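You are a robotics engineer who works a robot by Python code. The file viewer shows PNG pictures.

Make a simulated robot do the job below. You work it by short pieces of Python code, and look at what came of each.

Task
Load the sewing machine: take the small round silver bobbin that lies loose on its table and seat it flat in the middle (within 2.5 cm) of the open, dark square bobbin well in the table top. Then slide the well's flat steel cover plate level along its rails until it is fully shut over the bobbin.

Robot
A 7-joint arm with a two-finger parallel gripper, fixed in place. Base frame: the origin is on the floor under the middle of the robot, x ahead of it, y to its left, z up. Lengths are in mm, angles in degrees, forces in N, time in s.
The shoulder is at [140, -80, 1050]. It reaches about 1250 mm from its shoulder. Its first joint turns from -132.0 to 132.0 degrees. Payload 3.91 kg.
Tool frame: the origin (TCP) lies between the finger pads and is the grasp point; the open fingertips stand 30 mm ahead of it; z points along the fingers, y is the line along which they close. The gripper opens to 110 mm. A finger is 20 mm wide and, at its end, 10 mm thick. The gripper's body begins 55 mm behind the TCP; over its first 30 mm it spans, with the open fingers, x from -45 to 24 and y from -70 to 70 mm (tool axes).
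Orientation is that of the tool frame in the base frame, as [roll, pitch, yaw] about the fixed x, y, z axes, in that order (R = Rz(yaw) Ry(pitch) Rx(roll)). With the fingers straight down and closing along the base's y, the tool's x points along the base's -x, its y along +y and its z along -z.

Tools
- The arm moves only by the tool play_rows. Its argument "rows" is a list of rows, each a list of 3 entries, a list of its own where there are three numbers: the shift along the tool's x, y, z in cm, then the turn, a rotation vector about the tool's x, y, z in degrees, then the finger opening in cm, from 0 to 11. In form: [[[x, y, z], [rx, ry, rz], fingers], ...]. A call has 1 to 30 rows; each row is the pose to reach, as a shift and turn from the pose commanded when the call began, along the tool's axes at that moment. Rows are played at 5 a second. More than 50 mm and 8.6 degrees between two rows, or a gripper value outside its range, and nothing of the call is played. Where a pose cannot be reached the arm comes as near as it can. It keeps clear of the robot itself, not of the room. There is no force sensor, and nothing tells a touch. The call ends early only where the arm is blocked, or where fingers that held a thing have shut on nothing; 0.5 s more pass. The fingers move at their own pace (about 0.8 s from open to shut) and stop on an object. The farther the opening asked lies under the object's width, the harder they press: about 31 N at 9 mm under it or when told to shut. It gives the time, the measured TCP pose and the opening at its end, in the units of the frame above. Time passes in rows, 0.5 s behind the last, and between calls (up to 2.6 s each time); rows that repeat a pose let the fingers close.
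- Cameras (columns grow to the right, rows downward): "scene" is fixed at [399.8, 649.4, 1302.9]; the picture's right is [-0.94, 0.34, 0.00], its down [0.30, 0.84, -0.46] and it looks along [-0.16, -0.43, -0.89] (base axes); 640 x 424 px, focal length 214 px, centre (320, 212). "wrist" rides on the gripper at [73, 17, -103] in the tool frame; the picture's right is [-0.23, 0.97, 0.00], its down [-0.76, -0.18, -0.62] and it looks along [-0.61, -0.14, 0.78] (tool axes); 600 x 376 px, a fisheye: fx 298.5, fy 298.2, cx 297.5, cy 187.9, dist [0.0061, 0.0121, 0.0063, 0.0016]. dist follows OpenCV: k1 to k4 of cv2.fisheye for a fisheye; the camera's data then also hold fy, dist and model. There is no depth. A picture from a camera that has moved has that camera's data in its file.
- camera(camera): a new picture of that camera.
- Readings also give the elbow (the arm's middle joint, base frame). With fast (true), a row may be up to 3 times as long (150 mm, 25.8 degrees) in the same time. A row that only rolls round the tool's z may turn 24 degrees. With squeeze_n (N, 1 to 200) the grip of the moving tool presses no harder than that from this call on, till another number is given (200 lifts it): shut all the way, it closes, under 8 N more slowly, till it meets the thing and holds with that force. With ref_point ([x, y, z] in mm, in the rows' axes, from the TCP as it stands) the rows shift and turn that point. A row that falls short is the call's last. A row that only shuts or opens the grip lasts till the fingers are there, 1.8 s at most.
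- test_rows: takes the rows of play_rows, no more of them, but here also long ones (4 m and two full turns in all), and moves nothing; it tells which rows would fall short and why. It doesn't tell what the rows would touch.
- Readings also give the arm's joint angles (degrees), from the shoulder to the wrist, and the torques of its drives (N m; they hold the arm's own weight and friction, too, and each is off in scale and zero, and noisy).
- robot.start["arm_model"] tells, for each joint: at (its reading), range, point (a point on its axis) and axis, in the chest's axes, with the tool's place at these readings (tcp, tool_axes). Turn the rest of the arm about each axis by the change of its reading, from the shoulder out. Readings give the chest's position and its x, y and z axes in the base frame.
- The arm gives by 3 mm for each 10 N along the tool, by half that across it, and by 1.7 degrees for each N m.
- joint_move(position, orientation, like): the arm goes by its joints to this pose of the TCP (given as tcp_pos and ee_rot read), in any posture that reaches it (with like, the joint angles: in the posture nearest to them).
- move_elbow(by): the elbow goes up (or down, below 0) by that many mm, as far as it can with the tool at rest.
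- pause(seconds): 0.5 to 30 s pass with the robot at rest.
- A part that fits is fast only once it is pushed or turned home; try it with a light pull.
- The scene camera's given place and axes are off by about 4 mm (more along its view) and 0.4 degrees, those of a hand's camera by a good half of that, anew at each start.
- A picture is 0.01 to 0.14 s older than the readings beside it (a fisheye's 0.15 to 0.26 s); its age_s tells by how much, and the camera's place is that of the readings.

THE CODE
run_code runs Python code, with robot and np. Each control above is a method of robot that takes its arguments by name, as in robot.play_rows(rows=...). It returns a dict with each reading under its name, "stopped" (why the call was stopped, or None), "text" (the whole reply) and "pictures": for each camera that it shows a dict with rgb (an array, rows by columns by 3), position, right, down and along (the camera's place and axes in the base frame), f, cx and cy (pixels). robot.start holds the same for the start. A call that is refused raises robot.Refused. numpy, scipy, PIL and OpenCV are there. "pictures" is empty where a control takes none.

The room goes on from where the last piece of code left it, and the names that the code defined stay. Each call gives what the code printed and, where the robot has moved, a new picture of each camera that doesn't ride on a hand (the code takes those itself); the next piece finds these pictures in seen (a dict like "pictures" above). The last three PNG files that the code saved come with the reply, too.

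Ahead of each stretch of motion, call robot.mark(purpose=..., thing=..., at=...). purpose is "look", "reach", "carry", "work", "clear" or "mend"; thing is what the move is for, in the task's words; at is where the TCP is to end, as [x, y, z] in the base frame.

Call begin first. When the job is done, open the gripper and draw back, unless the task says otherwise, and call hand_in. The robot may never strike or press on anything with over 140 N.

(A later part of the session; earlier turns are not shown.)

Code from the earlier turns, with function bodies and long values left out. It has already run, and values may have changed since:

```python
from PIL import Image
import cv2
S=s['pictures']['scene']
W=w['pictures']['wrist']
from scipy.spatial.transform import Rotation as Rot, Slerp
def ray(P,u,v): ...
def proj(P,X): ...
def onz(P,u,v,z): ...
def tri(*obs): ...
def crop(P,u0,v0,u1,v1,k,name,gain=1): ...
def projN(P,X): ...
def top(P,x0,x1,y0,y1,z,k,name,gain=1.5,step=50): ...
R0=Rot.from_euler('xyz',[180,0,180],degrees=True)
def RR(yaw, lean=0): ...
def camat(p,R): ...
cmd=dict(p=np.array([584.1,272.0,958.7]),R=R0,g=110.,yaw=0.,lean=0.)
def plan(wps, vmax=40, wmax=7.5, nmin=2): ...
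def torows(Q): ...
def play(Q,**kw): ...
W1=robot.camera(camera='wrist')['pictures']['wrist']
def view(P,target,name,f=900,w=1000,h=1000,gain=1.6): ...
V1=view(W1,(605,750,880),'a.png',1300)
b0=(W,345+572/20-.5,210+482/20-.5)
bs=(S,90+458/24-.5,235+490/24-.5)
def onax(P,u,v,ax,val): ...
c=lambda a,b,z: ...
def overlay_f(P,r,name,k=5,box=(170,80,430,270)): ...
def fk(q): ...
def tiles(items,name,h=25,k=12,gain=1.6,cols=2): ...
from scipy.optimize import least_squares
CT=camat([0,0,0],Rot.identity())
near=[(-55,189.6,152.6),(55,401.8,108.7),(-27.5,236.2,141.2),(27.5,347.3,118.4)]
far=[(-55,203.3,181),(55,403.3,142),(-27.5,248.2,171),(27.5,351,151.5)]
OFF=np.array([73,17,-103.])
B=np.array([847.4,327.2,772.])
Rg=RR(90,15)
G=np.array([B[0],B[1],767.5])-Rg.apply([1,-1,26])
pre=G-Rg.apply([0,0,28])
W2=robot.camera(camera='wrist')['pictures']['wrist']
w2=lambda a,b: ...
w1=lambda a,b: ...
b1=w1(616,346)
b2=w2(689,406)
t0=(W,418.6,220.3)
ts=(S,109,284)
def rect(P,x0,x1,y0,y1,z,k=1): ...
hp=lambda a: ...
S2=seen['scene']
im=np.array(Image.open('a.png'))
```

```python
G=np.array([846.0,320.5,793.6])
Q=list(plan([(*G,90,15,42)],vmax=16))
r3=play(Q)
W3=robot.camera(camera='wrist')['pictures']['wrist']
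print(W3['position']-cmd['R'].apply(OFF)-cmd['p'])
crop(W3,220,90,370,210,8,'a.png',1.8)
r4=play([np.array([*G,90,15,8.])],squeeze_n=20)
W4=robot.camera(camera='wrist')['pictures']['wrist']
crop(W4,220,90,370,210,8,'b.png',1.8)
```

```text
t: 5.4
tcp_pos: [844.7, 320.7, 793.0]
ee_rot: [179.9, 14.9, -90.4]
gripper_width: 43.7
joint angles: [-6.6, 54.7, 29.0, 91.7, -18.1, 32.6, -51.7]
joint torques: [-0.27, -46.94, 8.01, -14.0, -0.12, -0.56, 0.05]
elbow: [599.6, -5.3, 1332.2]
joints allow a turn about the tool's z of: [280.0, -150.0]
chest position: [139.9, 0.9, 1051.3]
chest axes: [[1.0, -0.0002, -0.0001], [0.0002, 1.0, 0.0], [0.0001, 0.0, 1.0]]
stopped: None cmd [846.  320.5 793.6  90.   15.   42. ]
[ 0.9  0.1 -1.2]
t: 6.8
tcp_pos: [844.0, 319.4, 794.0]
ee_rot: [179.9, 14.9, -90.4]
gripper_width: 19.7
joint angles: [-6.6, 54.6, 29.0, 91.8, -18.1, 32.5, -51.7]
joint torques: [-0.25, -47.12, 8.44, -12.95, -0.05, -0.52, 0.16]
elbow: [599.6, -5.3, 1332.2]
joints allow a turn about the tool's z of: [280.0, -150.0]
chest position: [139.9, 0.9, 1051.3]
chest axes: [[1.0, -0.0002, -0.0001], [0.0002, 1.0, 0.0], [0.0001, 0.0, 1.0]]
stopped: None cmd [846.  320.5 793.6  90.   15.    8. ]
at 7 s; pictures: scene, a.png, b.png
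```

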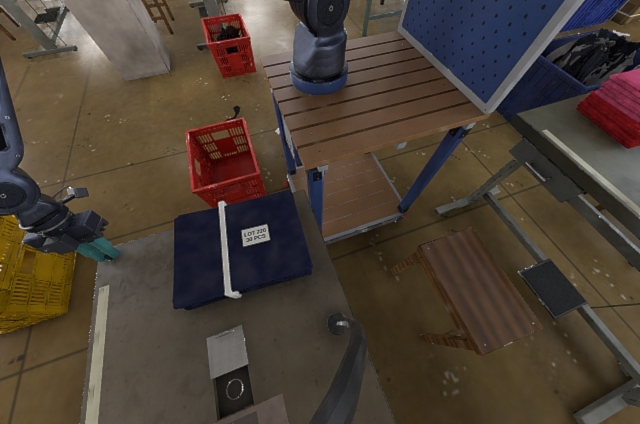

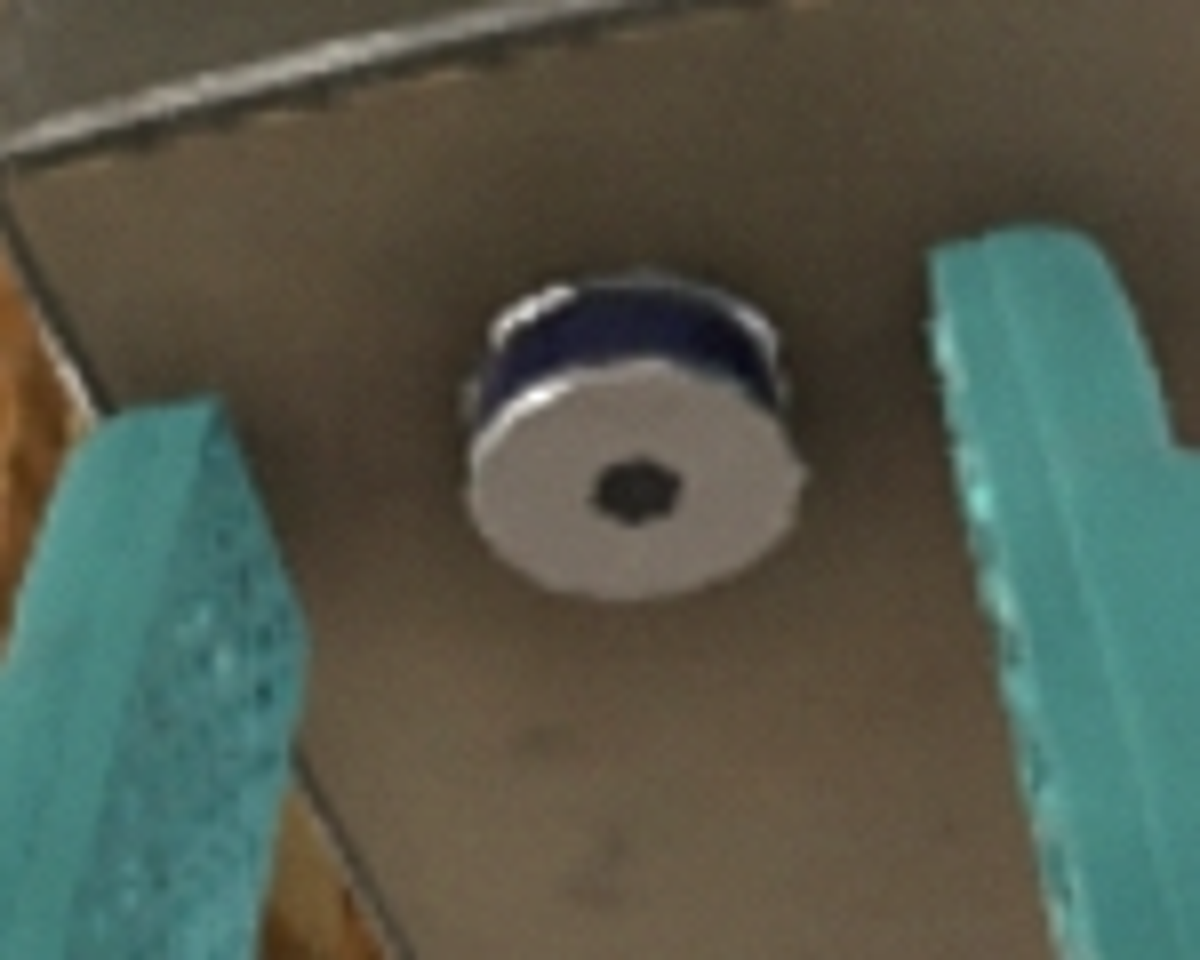

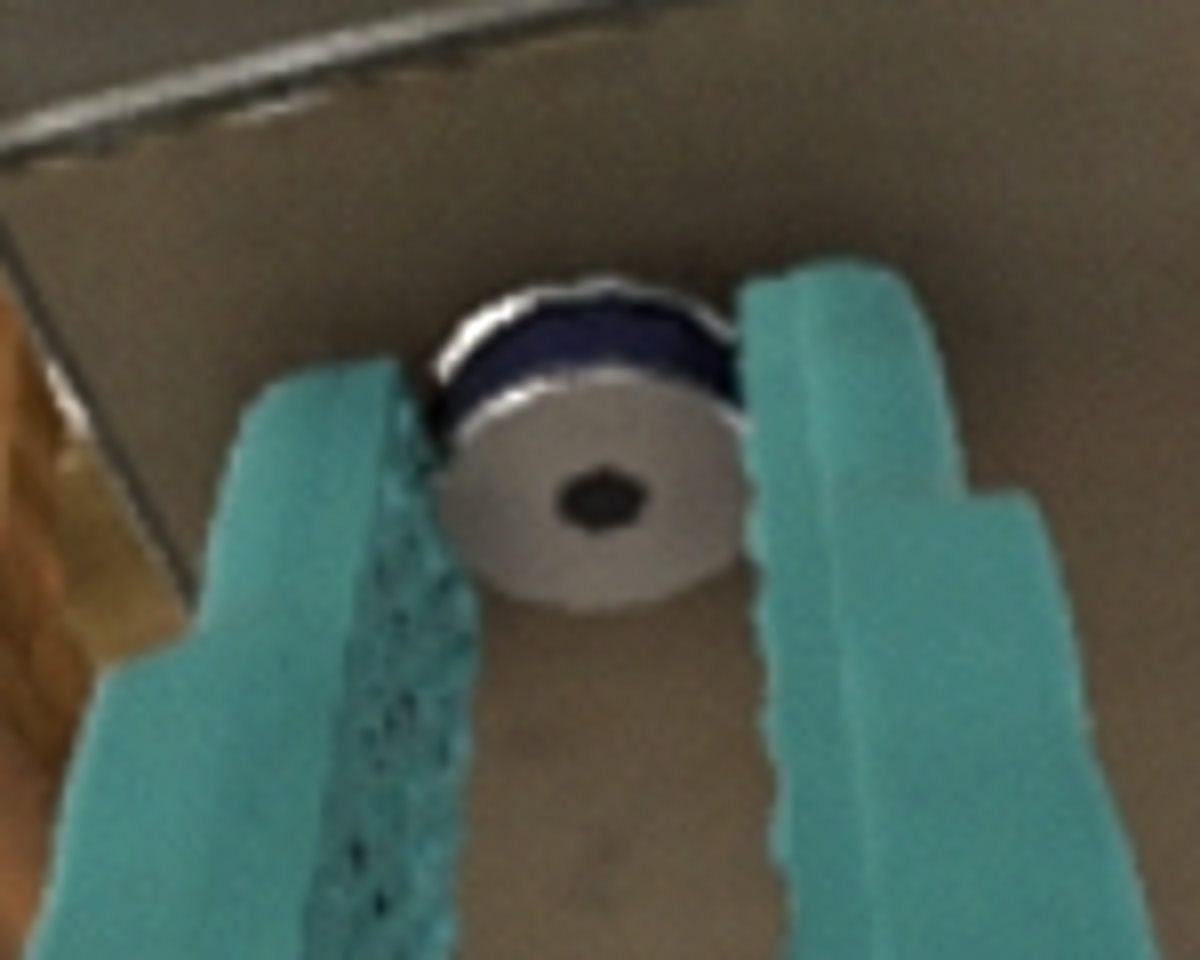

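```python
Q=plan([(843,330,820,90,15,8),(815,420,845,90,15,8),(745,560,850,90,15,8),(660,645,846,90,15,8),(604,678,826,90,15,8)],vmax=38); print(Q)
print(robot.test_rows(rows=torows(Q))['text'])
robot.mark(purpose='carry',thing='silver bobbin into the bobbin well',at=[603,697,780])
r5=play(Q)
W5=robot.camera(camera='wrist')['pictures']['wrist']
print(W5['position']-cmd['R'].apply(OFF)-cmd['p'])
crop(W5,0,0,600,376,3,'a.png',1.4); crop(W5,200,10,400,230,6,'b.png',1.8)
```

```text
[[845.  323.8 807.3  90.   15.    8. ]
 [839.7 341.1 827.5  90.   15.    8. ]
 [830.3 373.4 838.2  90.   15.    8. ]
 [819.8 406.6 843.8  90.   15.    8. ]
 [807.4 439.6 846.2  90.   15.    8. ]
 [793.6 472.1 847.9  90.   15.    8. ]
 [778.3 504.  849.1  90.   15.    8. ]
 [761.3 534.9 849.8  90.   15.    8. ]
 [741.8 564.4 850.   90.   15.    8. ]
 [719.3 591.6 849.5  90.   15.    8. ]
 [694.4 616.6 848.4  90.   15.    8. ]
 [667.4 639.4 846.6  90.   15.    8. ]
 [638.9 659.2 841.   90.   15.    8. ]
 [615.7 672.2 831.3  90.   15.    8. ]
 [604.  678.  826.   90.   15.    8. ]]
every row is in reach
t: 10.2
tcp_pos: [602.0, 677.8, 826.9]
ee_rot: [179.9, 14.9, -90.4]
gripper_width: 19.7
joint angles: [-42.6, 54.9, 22.7, 82.0, -17.5, 34.1, -22.1]
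joint torques: [-0.37, -50.16, 6.31, -15.09, -0.03, -0.62, 0.15]
elbow: [470.9, 247.0, 1326.7]
joints allow a turn about the tool's z of: [240.0, -180.0]
chest position: [139.9, 0.9, 1051.3]
chest axes: [[1.0, -0.0002, -0.0001], [0.0002, 1.0, 0.0], [0.0001, 0.0, 1.0]]
stopped: None cmd [604. 678. 826.  90.  15.   8.]
[-0.9  0.2 -0.1]
at 10 s; pictures: scene, a.png, b.png
```

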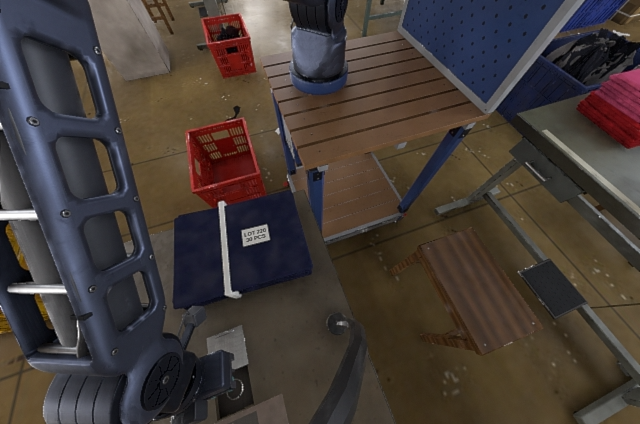

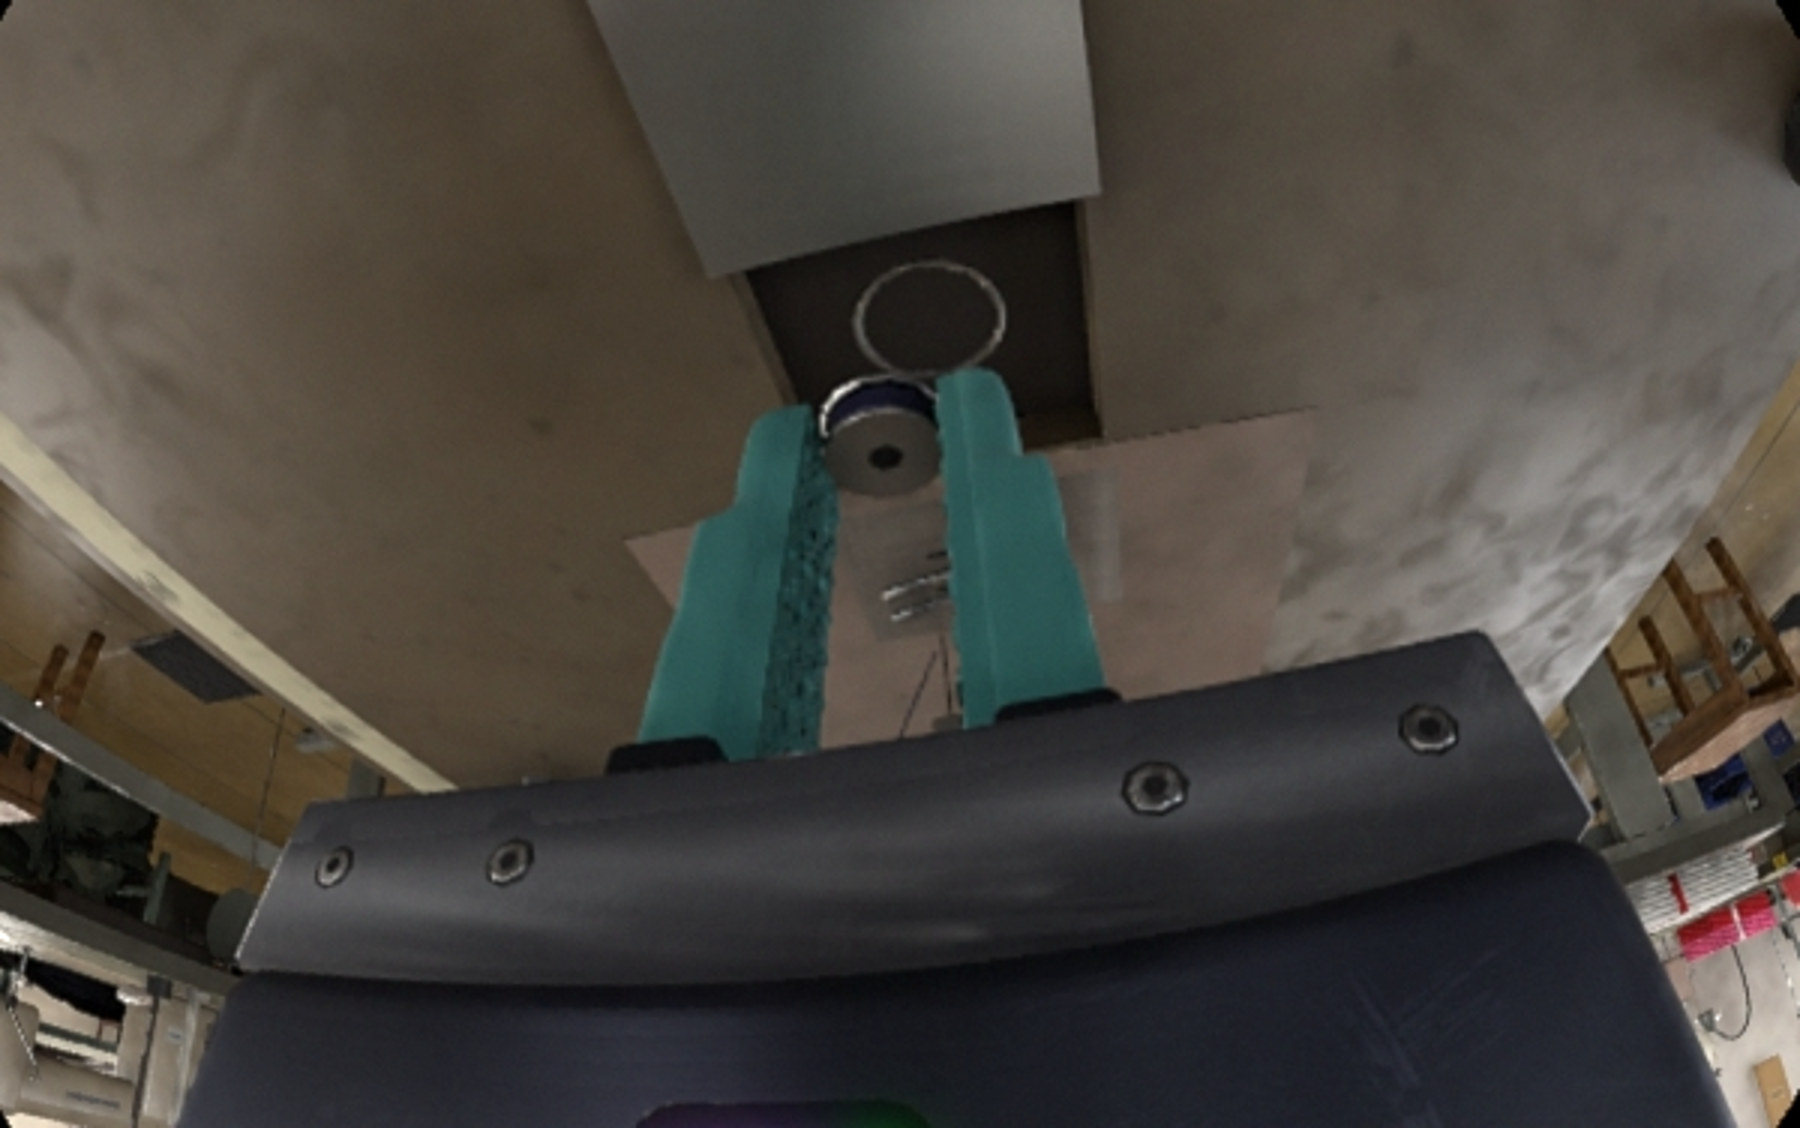

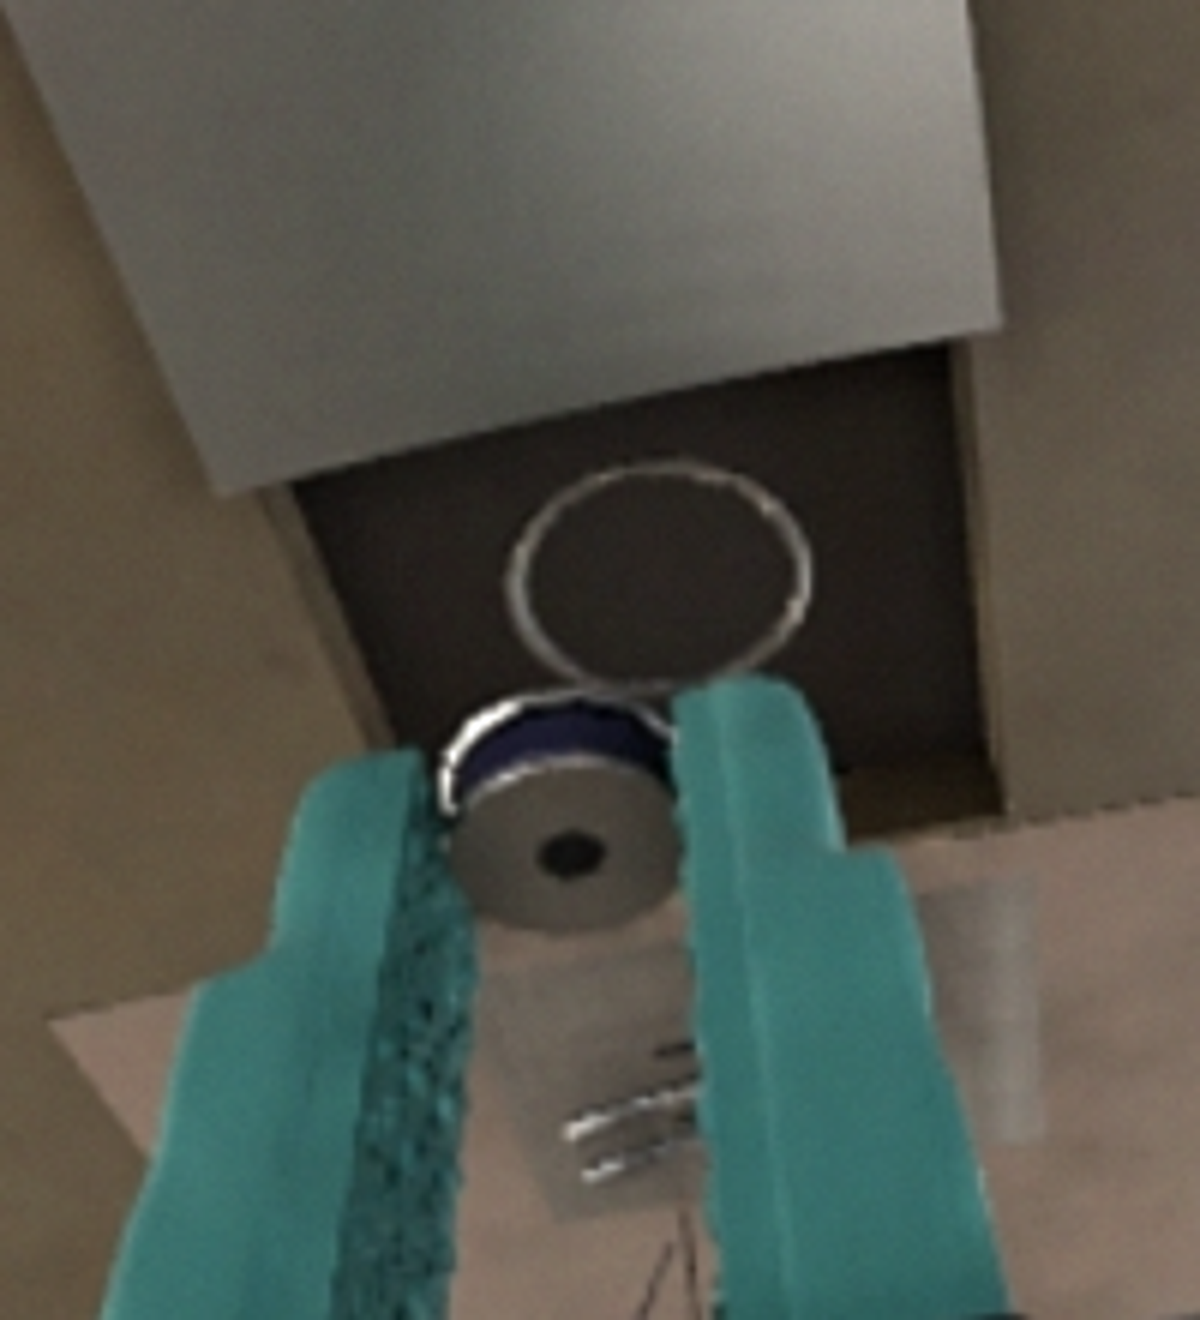

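```python
w5=lambda a,b:(W5,200+a/6-.5,10+b/6-.5); s0=lambda a,b:(S,160+a/8-.5,290+b/8-.5)
print('plate',tri(w5(222,497),s0(405,713)),tri(w5(1003,326),s0(708,590)))
print('plate W',tri(w5(222,497),(W,530+742/12-.5,895/12-.5),(V1,528,867)))
print('ring',tri(w5(660,578),s0(600,793)))
print('bed',tri((W5,1317/3-.5,406/3-.5),s0(975,830)),tri((W5,1317/3-.5,406/3-.5),(V1,290,768)),tri(w5(50,1020),(V1,707,808)))
for zt in(762,763.7,765):
    c_=onz(*w5(1005,815),zt); print(zt,'corner',c_,'floor',onax(*w5(985,752),1,c_[1]),onax(*w5(850,772),1,onz(*w5(850,842),zt)[1]))
    l=onz(*w5(258,492),zt); r_=onz(*w5(970,340),zt); print('  sides',l,r_,onax(*w5(290,484),0,l[0]),onax(*w5(950,345),0,r_[0]))
    print('  plate',onz(*w5(222,497),zt+2.5),onz(*w5(1003,326),zt+2.5))
top(W5,550,660,630,760,750.5,9,'a.png',2.5,10); top(W5,550,660,630,760,763.7,9,'b.png',2.5,10)
crop(W5,320,110,390,170,16,'c.png',3.5)
```

```text
plate (array([635.7, 667.8, 769. ]), [4.4, 4.4]) (array([561.5, 667.4, 770.3]), [2.8, 2.8])
plate W (array([638.4, 669.4, 763.5]), [5.2, 4.5, 1.5])
ring (array([598.9, 700.9, 754. ]), [4.0, 4.0])
bed (array([510.8, 738. , 765.1]), [3.0, 3.0]) (array([509.4, 741.2, 760.7]), [3.1, 3.1]) (array([689.9, 745.4, 759.4]), [3.5, 3.5])
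762 corner [562.1 736.3 762. ] floor [562.2 736.3 751.1] [578.9 735.9 750.5]
  sides [630.  670.7 762. ] [561.2 671.2 762. ] [630.  678.  750.5] [561.2 679.  749.8]
  plate [632.6 668.7 764.5] [558.5 668.8 764.5]
763.7 corner [562.4 734.5 763.7] floor [562.5 734.5 752.9] [579.  734.1 752.3]
  sides [629.4 669.7 763.7] [561.5 670.2 763.7] [629.4 676.8 752.3] [561.5 677.9 751.6]
  plate [632.1 667.6 766.2] [558.8 667.7 766.2]
765 corner [562.6 733.1 765. ] floor [562.7 733.1 754.3] [579.1 732.7 753.7]
  sides [629.  668.9 765. ] [561.8 669.4 765. ] [629.  675.9 753.7] [561.8 677.  753.1]
  plate [631.7 666.8 767.5] [559.1 666.9 767.5]
at 10 s; pictures: a.png, b.png, c.png
```

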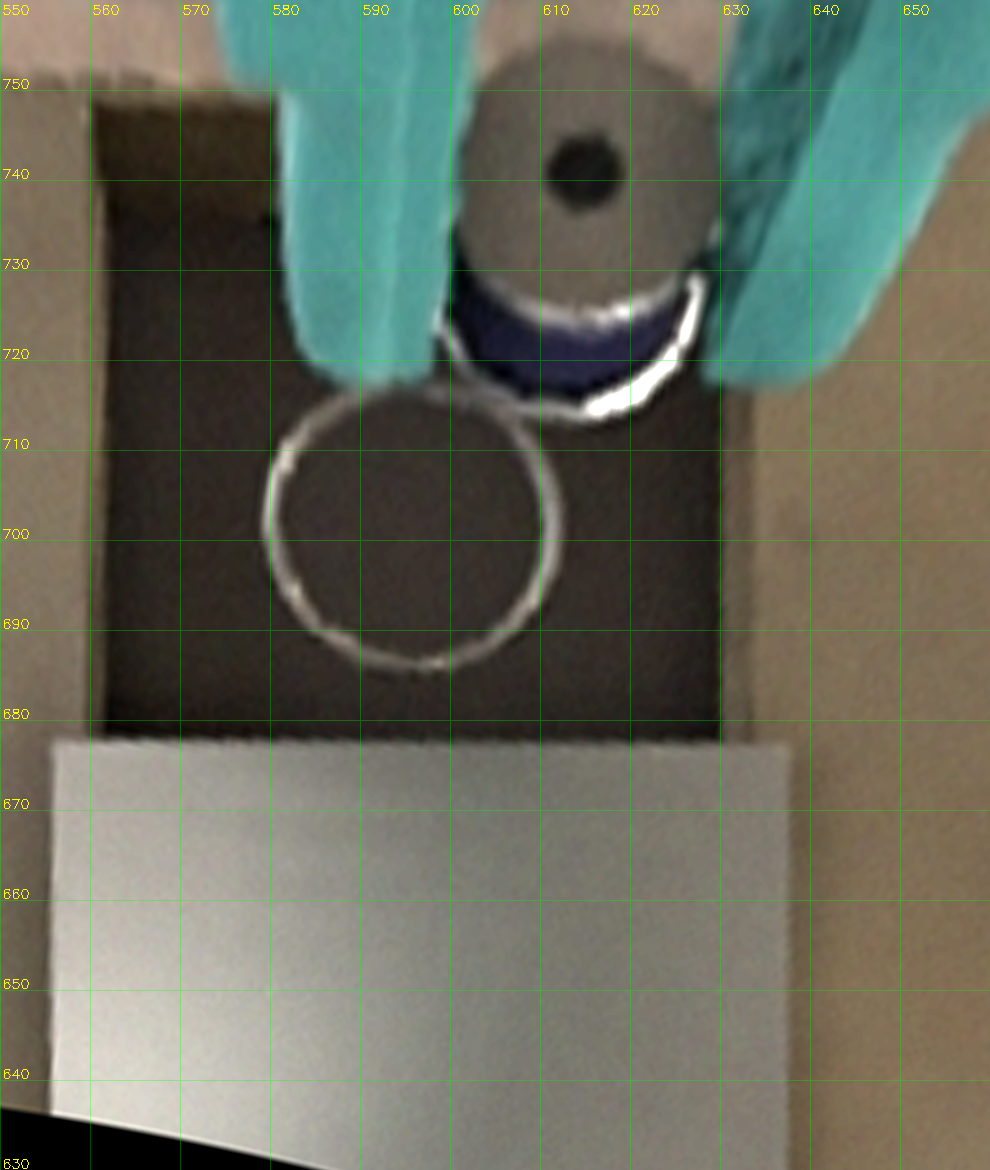

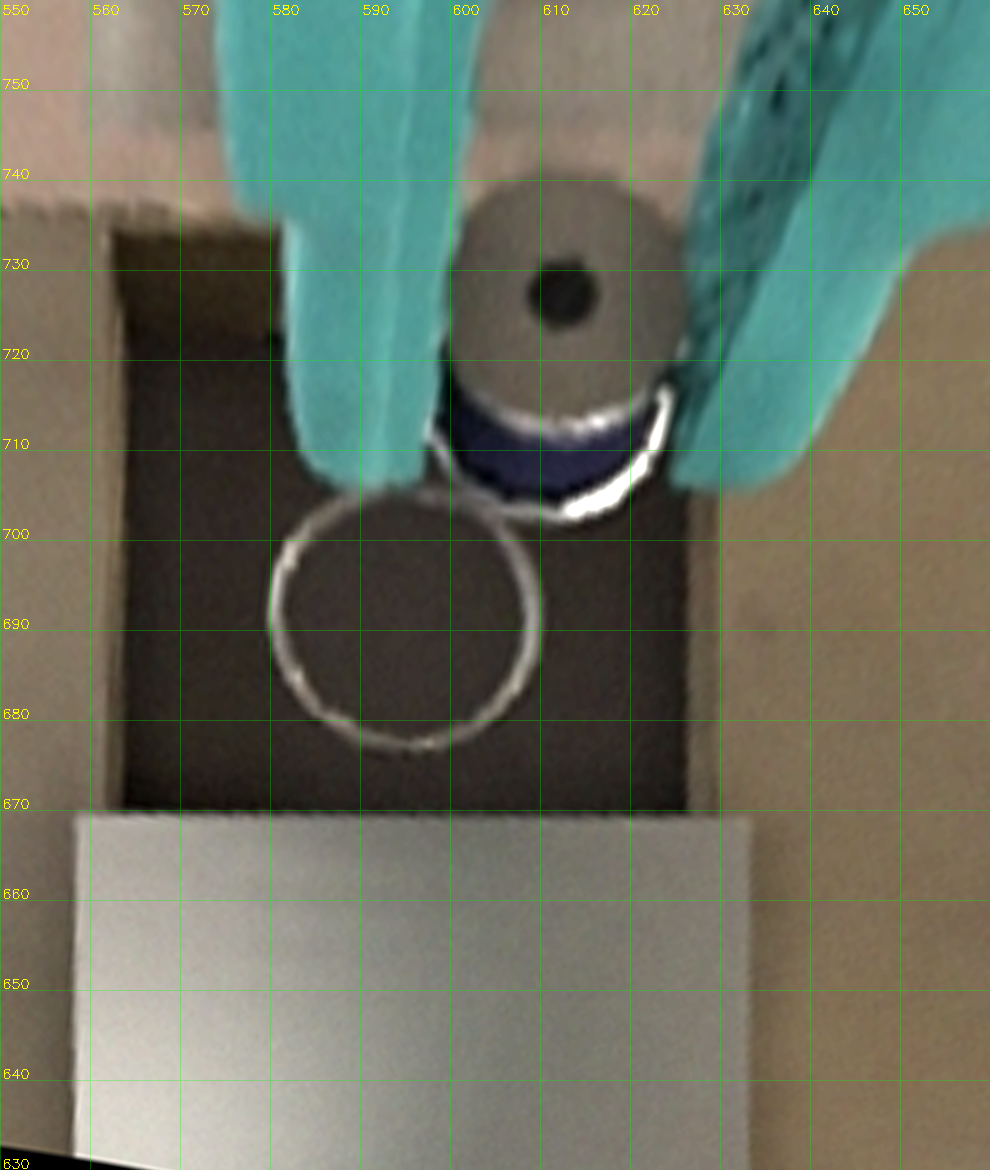

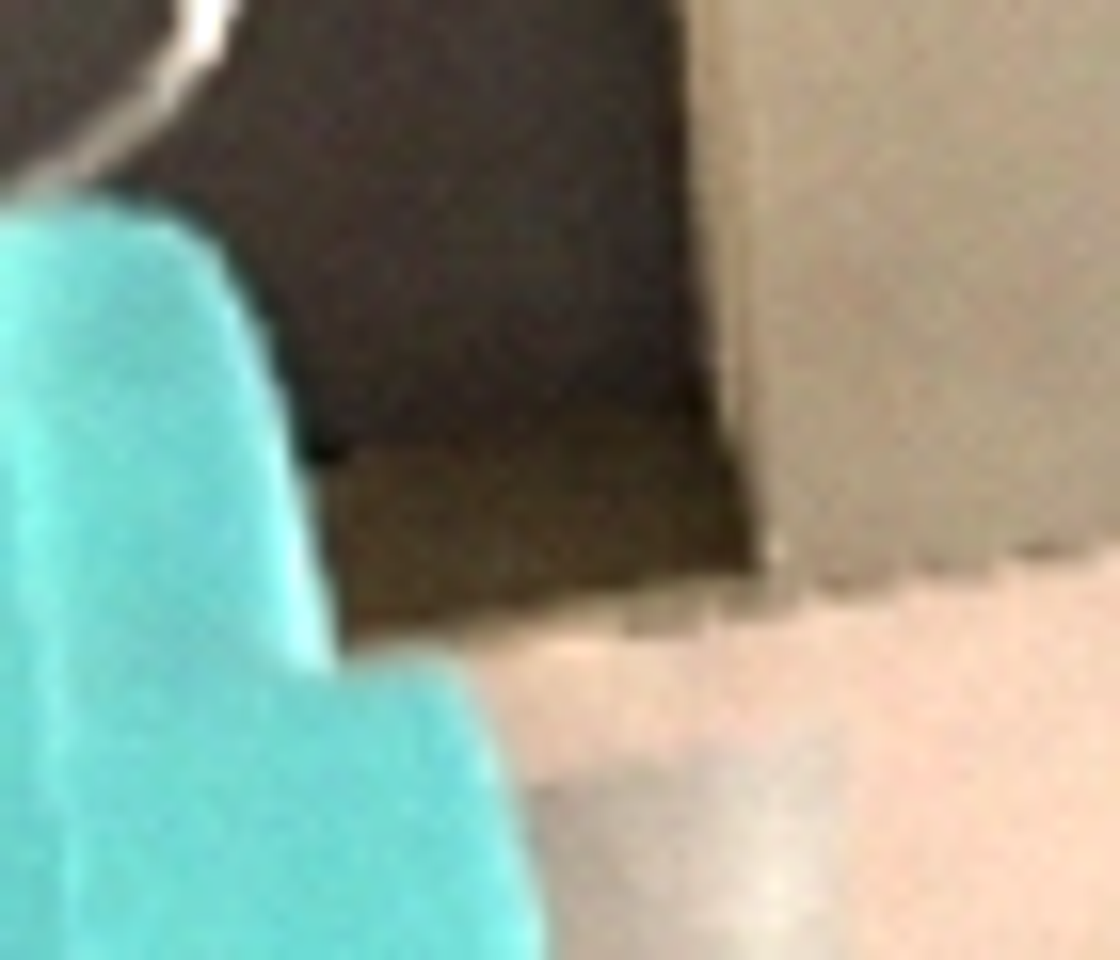

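```python
pairs=[(w5(222,497),s0(405,713),2),(w5(1003,326),s0(708,590),2),((W5,1317/3-.5,406/3-.5),s0(975,830),0),(w5(1005,815),s0(752,908),0),(w5(660,578),s0(600,793),-11),((W5,540/3-.5,425/3-.5),s0(197,937),0),((W5,1403/3-.5,48/3-.5),s0(920,400),0)]
for zs in(760,764):
    A=np.array([onz(*s,zs+d)[:2] for w_,s,d in pairs]); A=(A-A.mean(0))@[1,1j]
    for zt in(758,760,762,764):
        Bq=np.array([onz(*w_,zt+d)[:2] for w_,s,d in pairs]); Bq=(Bq-Bq.mean(0))@[1,1j]; k=(A.conj()@Bq)/(A.conj()@A)
        print(zs,zt,round(abs(k),4),round(np.degrees(np.angle(k)),2),np.abs(Bq-k*A),'bed w',np.linalg.norm(onz(*w5(50,1020),zt)-onz(*pairs[2][0],zt)).round(1))
bt=onz(W4,220+602/8-.5,90+500/8-.5,773)-W4['position']; print('bobbin from cam',bt,W4['position']-cmd['R'].apply(OFF)-G)
o,d=ray(*w5(572,855)); bn=o+d*np.linalg.norm(bt); print('bobbin top now',bn,bn-cmd['p'])
for z in(749,750.5,752): print(onz(*w5(660,578),z))
```

```text
760 758 0.9992 -0.3 [0.8 0.3 0.6 1.8 1.4 0.5 0.4] bed w 182.1
760 760 0.9858 -0.29 [0.8 0.3 0.6 1.8 1.3 0.5 0.4] bed w 179.6
760 762 0.9724 -0.29 [0.7 0.3 0.6 1.8 1.2 0.5 0.4] bed w 177.2
760 764 0.959 -0.29 [0.7 0.3 0.6 1.7 1.  0.5 0.4] bed w 174.7
764 758 1.0067 -0.29 [0.8 0.3 0.6 1.8 1.4 0.5 0.4] bed w 182.1
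764 760 0.9931 -0.29 [0.7 0.3 0.6 1.8 1.3 0.5 0.4] bed w 179.6
764 762 0.9796 -0.29 [0.7 0.3 0.6 1.8 1.2 0.5 0.4] bed w 177.2
764 764 0.9661 -0.29 [0.7 0.3 0.6 1.7 1.  0.5 0.4] bed w 174.7
bobbin from cam [  18.8  103.1 -100.8] [-0.8  1.  -0.4]
bobbin top now [604.7 684.2 805.8] [  0.7   6.2 -20.2]
[595.7 702.1 749. ]
[595.6 700.9 750.5]
[595.6 699.8 752. ]
at 10 s; pictures: none, as the robot has not moved
```

```python
robot.mark(purpose='carry',thing='silver bobbin into the bobbin well',at=[595,695,779])
Q=plan([(596.5,692,802,90,15,8),(594.8,695.4,779,90,15,8)],vmax=13); print(Q)
r6=play(Q)
W6=robot.camera(camera='wrist')['pictures']['wrist']
print(W6['position']-cmd['R'].apply(OFF)-cmd['p'])
crop(W6,0,0,600,376,3,'a.png',1.4); crop(W6,200,70,400,230,7,'b.png',2.2)
```

```text
[[602.4 680.9 822.6  90.   15.    8. ]
 [599.6 686.2 815.2  90.   15.    8. ]
 [596.9 691.2 804.7  90.   15.    8. ]
 [595.5 693.9 793.2  90.   15.    8. ]
 [594.9 695.2 783.8  90.   15.    8. ]
 [594.8 695.4 779.   90.   15.    8. ]]
t: 11.7
tcp_pos: [593.3, 695.0, 779.6]
ee_rot: [179.9, 14.9, -90.4]
gripper_width: 19.7
joint angles: [-44.8, 58.9, 21.5, 79.6, -18.1, 32.2, -21.0]
joint torques: [-0.18, -49.23, 6.3, -14.98, -0.29, -0.8, 0.18]
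elbow: [473.4, 273.3, 1293.8]
joints allow a turn about the tool's z of: [240.0, -180.0]
chest position: [139.8, 0.8, 1051.3]
chest axes: [[1.0, -0.0002, 0.0], [0.0002, 1.0, 0.0], [0.0, 0.0, 1.0]]
stopped: None cmd [594.8 695.4 779.   90.   15.    8. ]
[0.1 0.6 1.1]
at 12 s; pictures: scene, a.png, b.png
```

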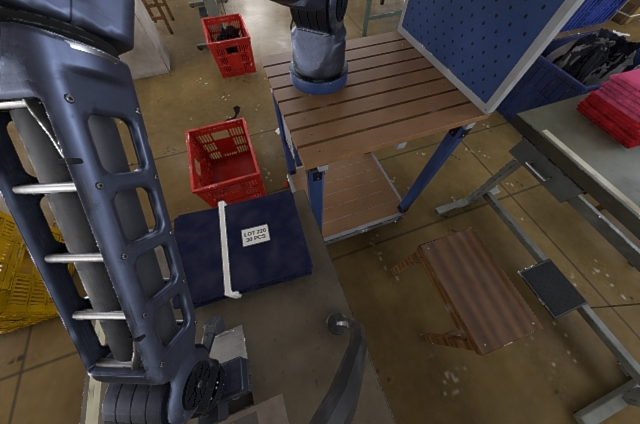

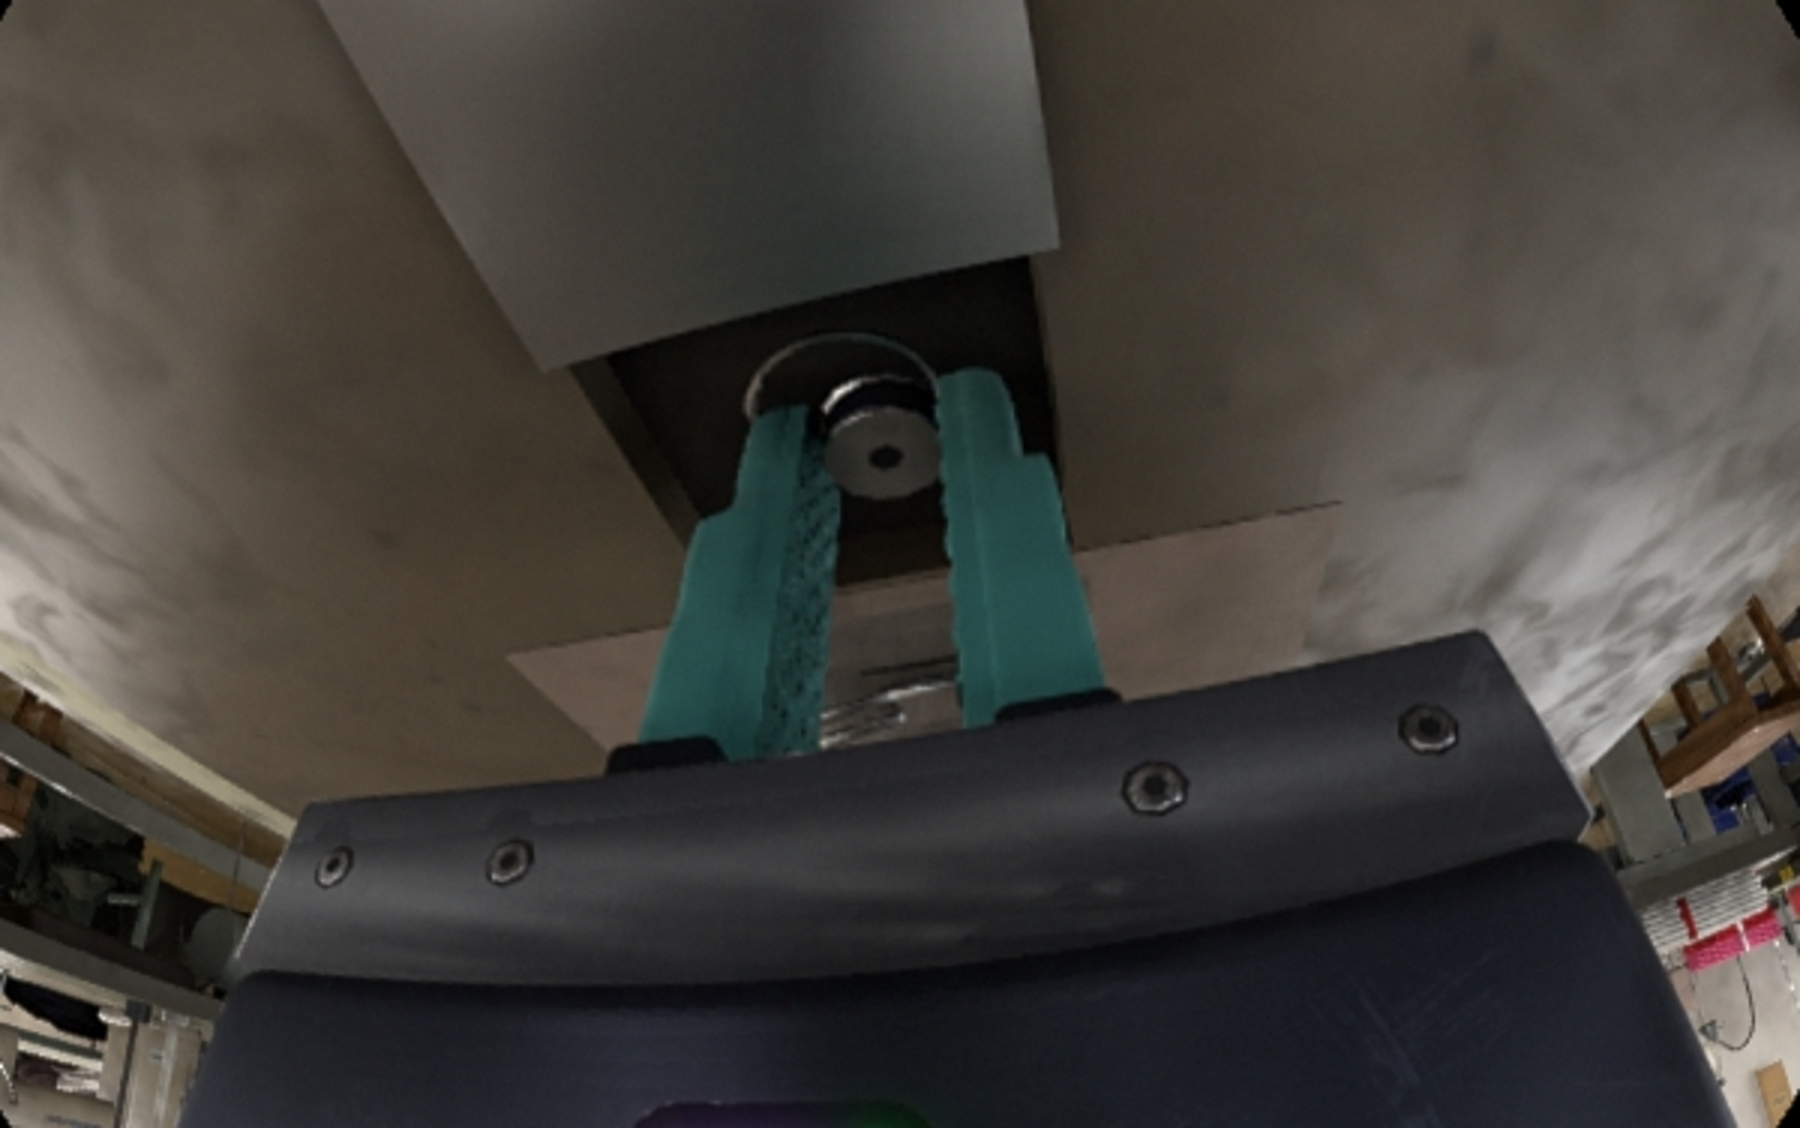

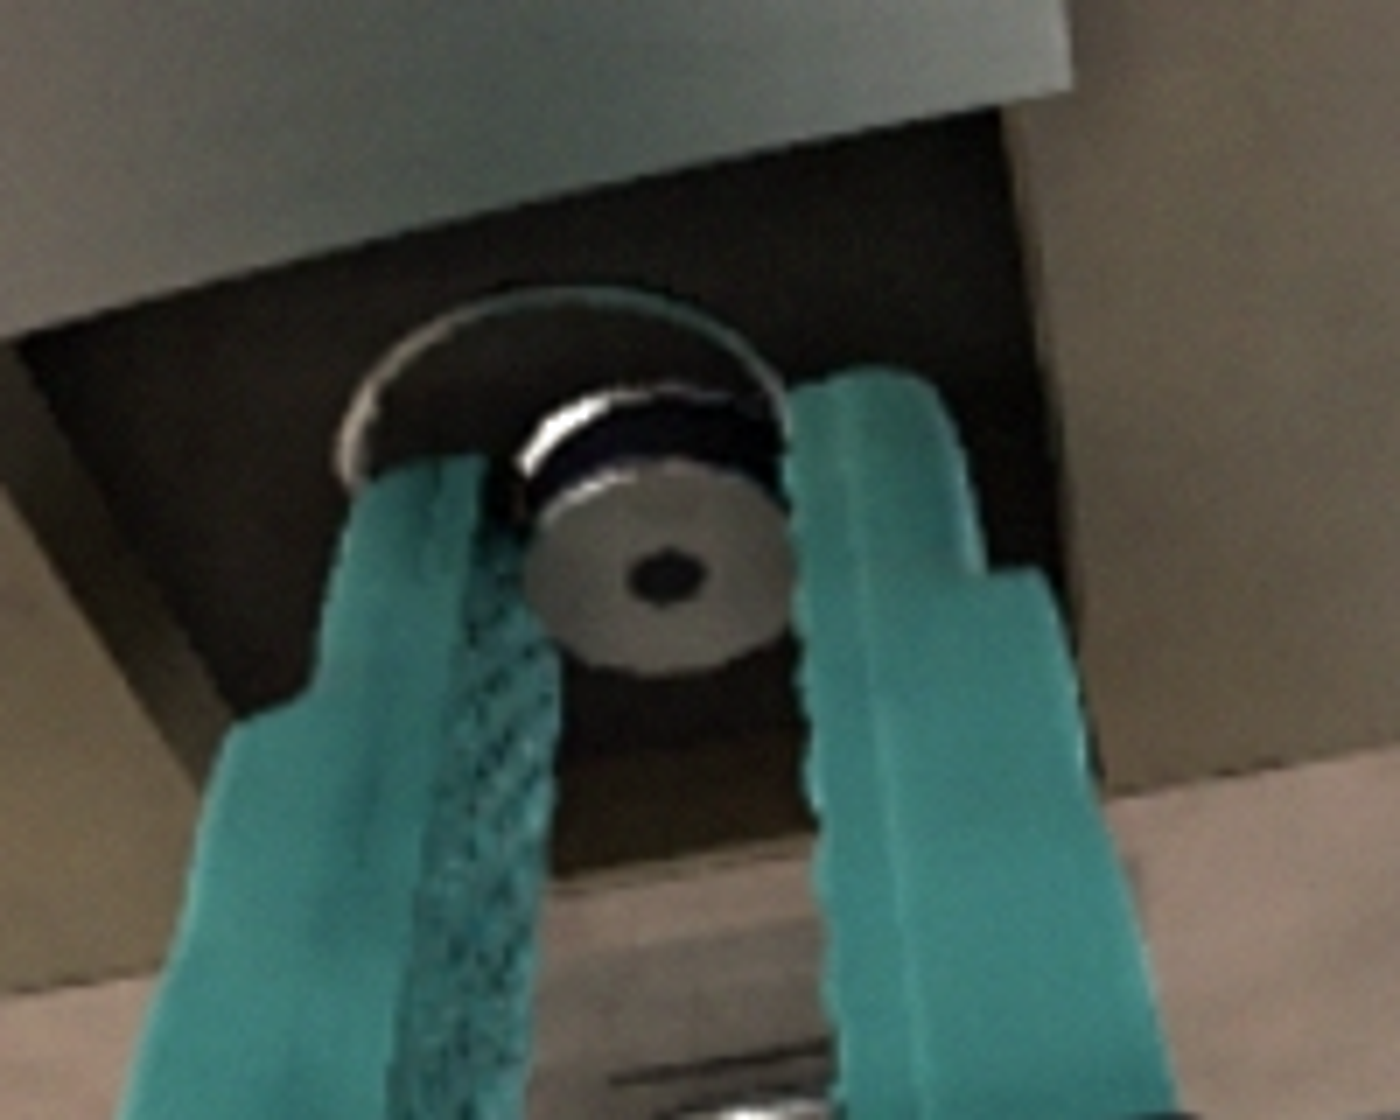

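```python
w6=lambda a,b:(W6,a/3-.5,b/3-.5)
P6=[w6(543,372),w6(1060,248),w6(1341,502),w6(506,656),w6(383,540),w6(1481,52)]
P5=[w5(222,497),w5(1003,326),(W5,1317/3-.5,406/3-.5),w5(50,1020),(W5,540/3-.5,425/3-.5),(W5,1403/3-.5,48/3-.5)]
dz=[2.5,2.5,0,0,0,0]
Mod=np.array([onz(*p,760.5+d) for p,d in zip(P5,dz)])
for m,p,d in zip(Mod,P6,dz): print(m,onz(*p,760.5+d))
def refit(P,obs,Mod):
    def mk(x):
        C=dict(P); T=Rot.from_rotvec(x[3:],degrees=True); C['position']=P['position']+x[:3]
        for k in('right','down','along'): C[k]=T.apply(P[k])
        return C
    s_=least_squares(lambda x:np.r_[np.concatenate([proj(mk(x),m)-np.array(o[1:]) for m,o in zip(Mod,obs)]),x[3:]*1.0],np.zeros(6)); print('fit',s_.x.round(2).tolist(),np.abs(s_.fun).max().round(2)); return mk(s_.x)
W6c=refit(W6,P6,Mod)
o,d=ray(W6c,*w6(885,457)[1:]); print('bobbin top',o+d*np.linalg.norm(bt))
top(W6c,550,660,630,760,749,8,'a.png',2.5,10)
for r in(r4,r5,r6): print(fk(r['joint angles']))
```

```text
[633.1 669.6 763. ] [639.3 666.5 763. ]
[558.2 669.7 763. ] [565.1 666.8 763. ]
[506.5 740.3 760.5] [513.8 737.1 760.5]
[685.5 739.9 760.5] [691.5 736.9 760.5]
[686.1 695.6 760.5] [692.4 693.3 760.5]
[497.  647.9 760.5] [504.5 646.1 760.5]
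fit [-6.36, 2.05, 1.23, -0.13, 0.11, 0.16] 0.93
bobbin top [589.9 703.9 761.1]
(array([844.9, 320. , 793.5]), array([179.9,  14.9, -90.3]))
(array([602.8, 677.5, 826.2]), array([179.9,  14.9, -90.2]))
(array([593.1, 695.6, 780.3]), array([179.8,  14.9, -90.3]))
at 12 s; pictures: a.png
```

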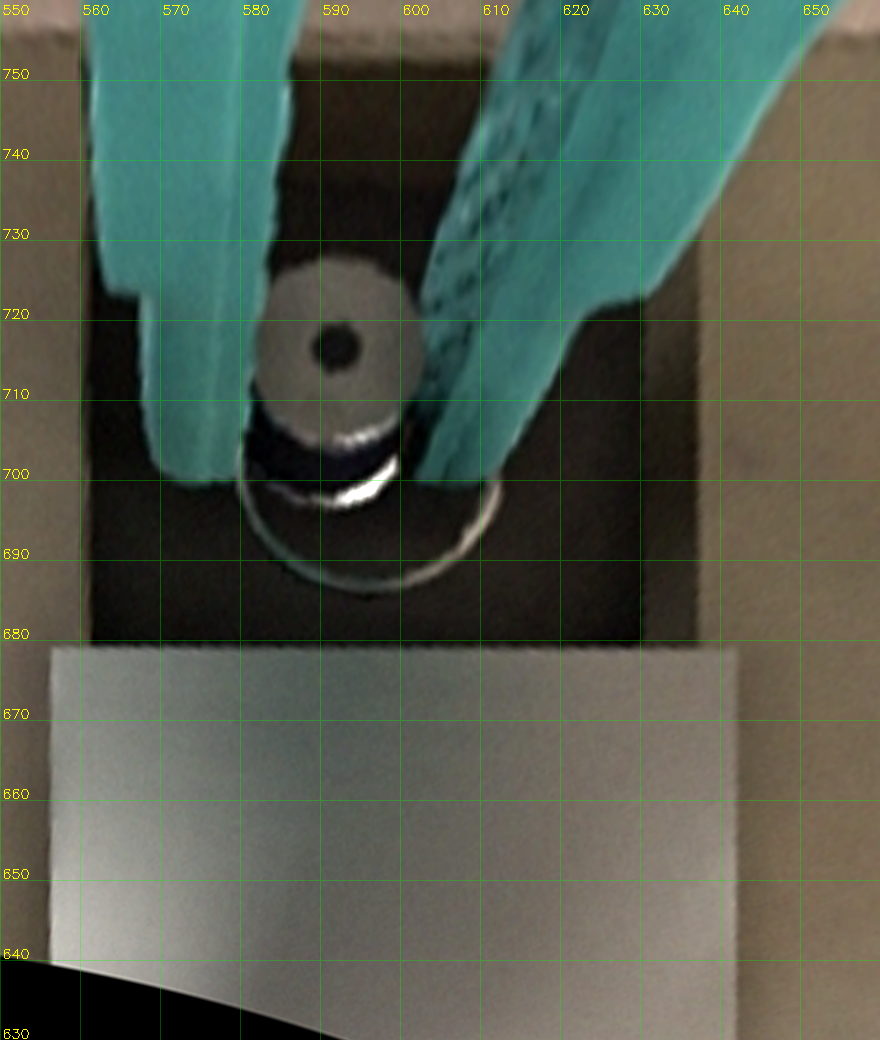

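```python
W7=robot.camera(camera='wrist')['pictures']['wrist']
print(W7['position']-cmd['R'].apply(OFF)-cmd['p'],W7['age_s'])
def track(A,Bp,obs,win=21):
    g=lambda P:cv2.cvtColor(np.clip(P['rgb']*2.0,0,255).astype(np.uint8),cv2.COLOR_RGB2GRAY)
    p=np.float32([o[1:] for o in obs]).reshape(-1,1,2); q,st,e=cv2.calcOpticalFlowPyrLK(g(A),g(Bp),p,None,winSize=(win,win),maxLevel=2)
    print((q-p).reshape(-1,2).round(1).tolist()); return [(Bp,*x) for x in q.reshape(-1,2)]
P7=track(W6,W7,P6)
W7c=refit(W7,P7,Mod)
o,d=ray(W7c,*w6(885,457)[1:]); print('bobbin top',o+d*np.linalg.norm(bt))
crop(W7,200,70,400,230,7,'b.png',2.2)
```

```text
[0.1 0.6 1.1] 0.195
[[0.10000000149011612, 0.20000000298023224], [0.0, 0.20000000298023224], [-4.599999904632568, 0.699999988079071], [-0.8999999761581421, -0.30000001192092896], [6.300000190734863, -11.699999809265137], [-0.30000001192092896, 3.0999999046325684]]
fit [-8.06, 0.55, 3.27, -0.1, -1.04, 0.6] 5.69
bobbin top [589.4 702.6 763.6]
at 12 s; pictures: b.png
```

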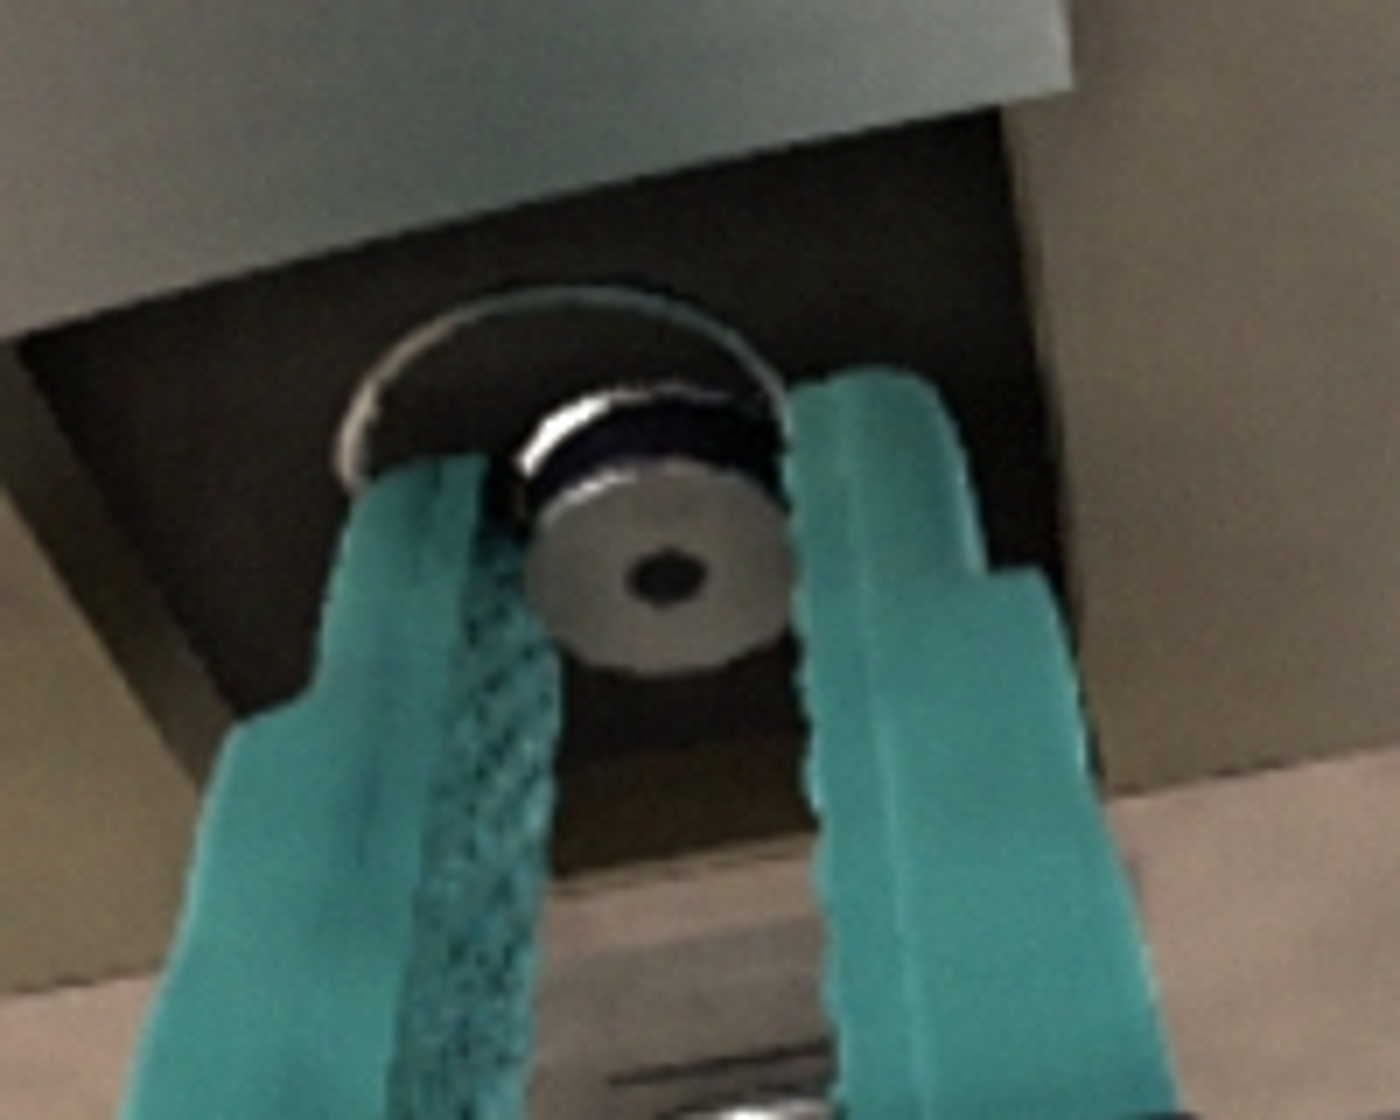

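```python
robot.mark(purpose='carry',thing='silver bobbin into the bobbin well',at=[600,694,777])
r8=play([np.array([598.8,694.1,778.7,90,15,8]),np.array([600.2,693.7,777.8,90,15,8]),np.array([600.4,693.6,777.0,90,15,8])])
W8=robot.camera(camera='wrist')['pictures']['wrist']
print(W8['position']-cmd['R'].apply(OFF)-cmd['p'],fk(r8['joint angles']))
crop(W8,0,0,600,376,3,'a.png',1.4); crop(W8,200,70,400,230,7,'b.png',2.2)
```

```text
t: 12.6
tcp_pos: [599.4, 694.7, 780.2]
ee_rot: [179.6, 15.0, -90.2]
gripper_width: 19.7
joint angles: [-44.3, 59.1, 21.8, 79.3, -18.1, 32.3, -21.5]
joint torques: [3.82, -45.29, 3.6, -11.63, -0.39, -0.11, 0.13]
elbow: [476.7, 267.4, 1294.1]
joints allow a turn about the tool's z of: [240.0, -180.0]
chest position: [139.7, 0.8, 1051.3]
chest axes: [[1.0, -0.0002, 0.0001], [0.0002, 1.0, 0.0001], [-0.0001, -0.0001, 1.0]]
stopped: None cmd [600.4 693.6 777.   90.   15.    8. ]
[-1.6  1.8  3.3] (array([598.3, 694.7, 780.3]), array([179.7,  15.1, -90.3]))
at 13 s; pictures: scene, a.png, b.png
```

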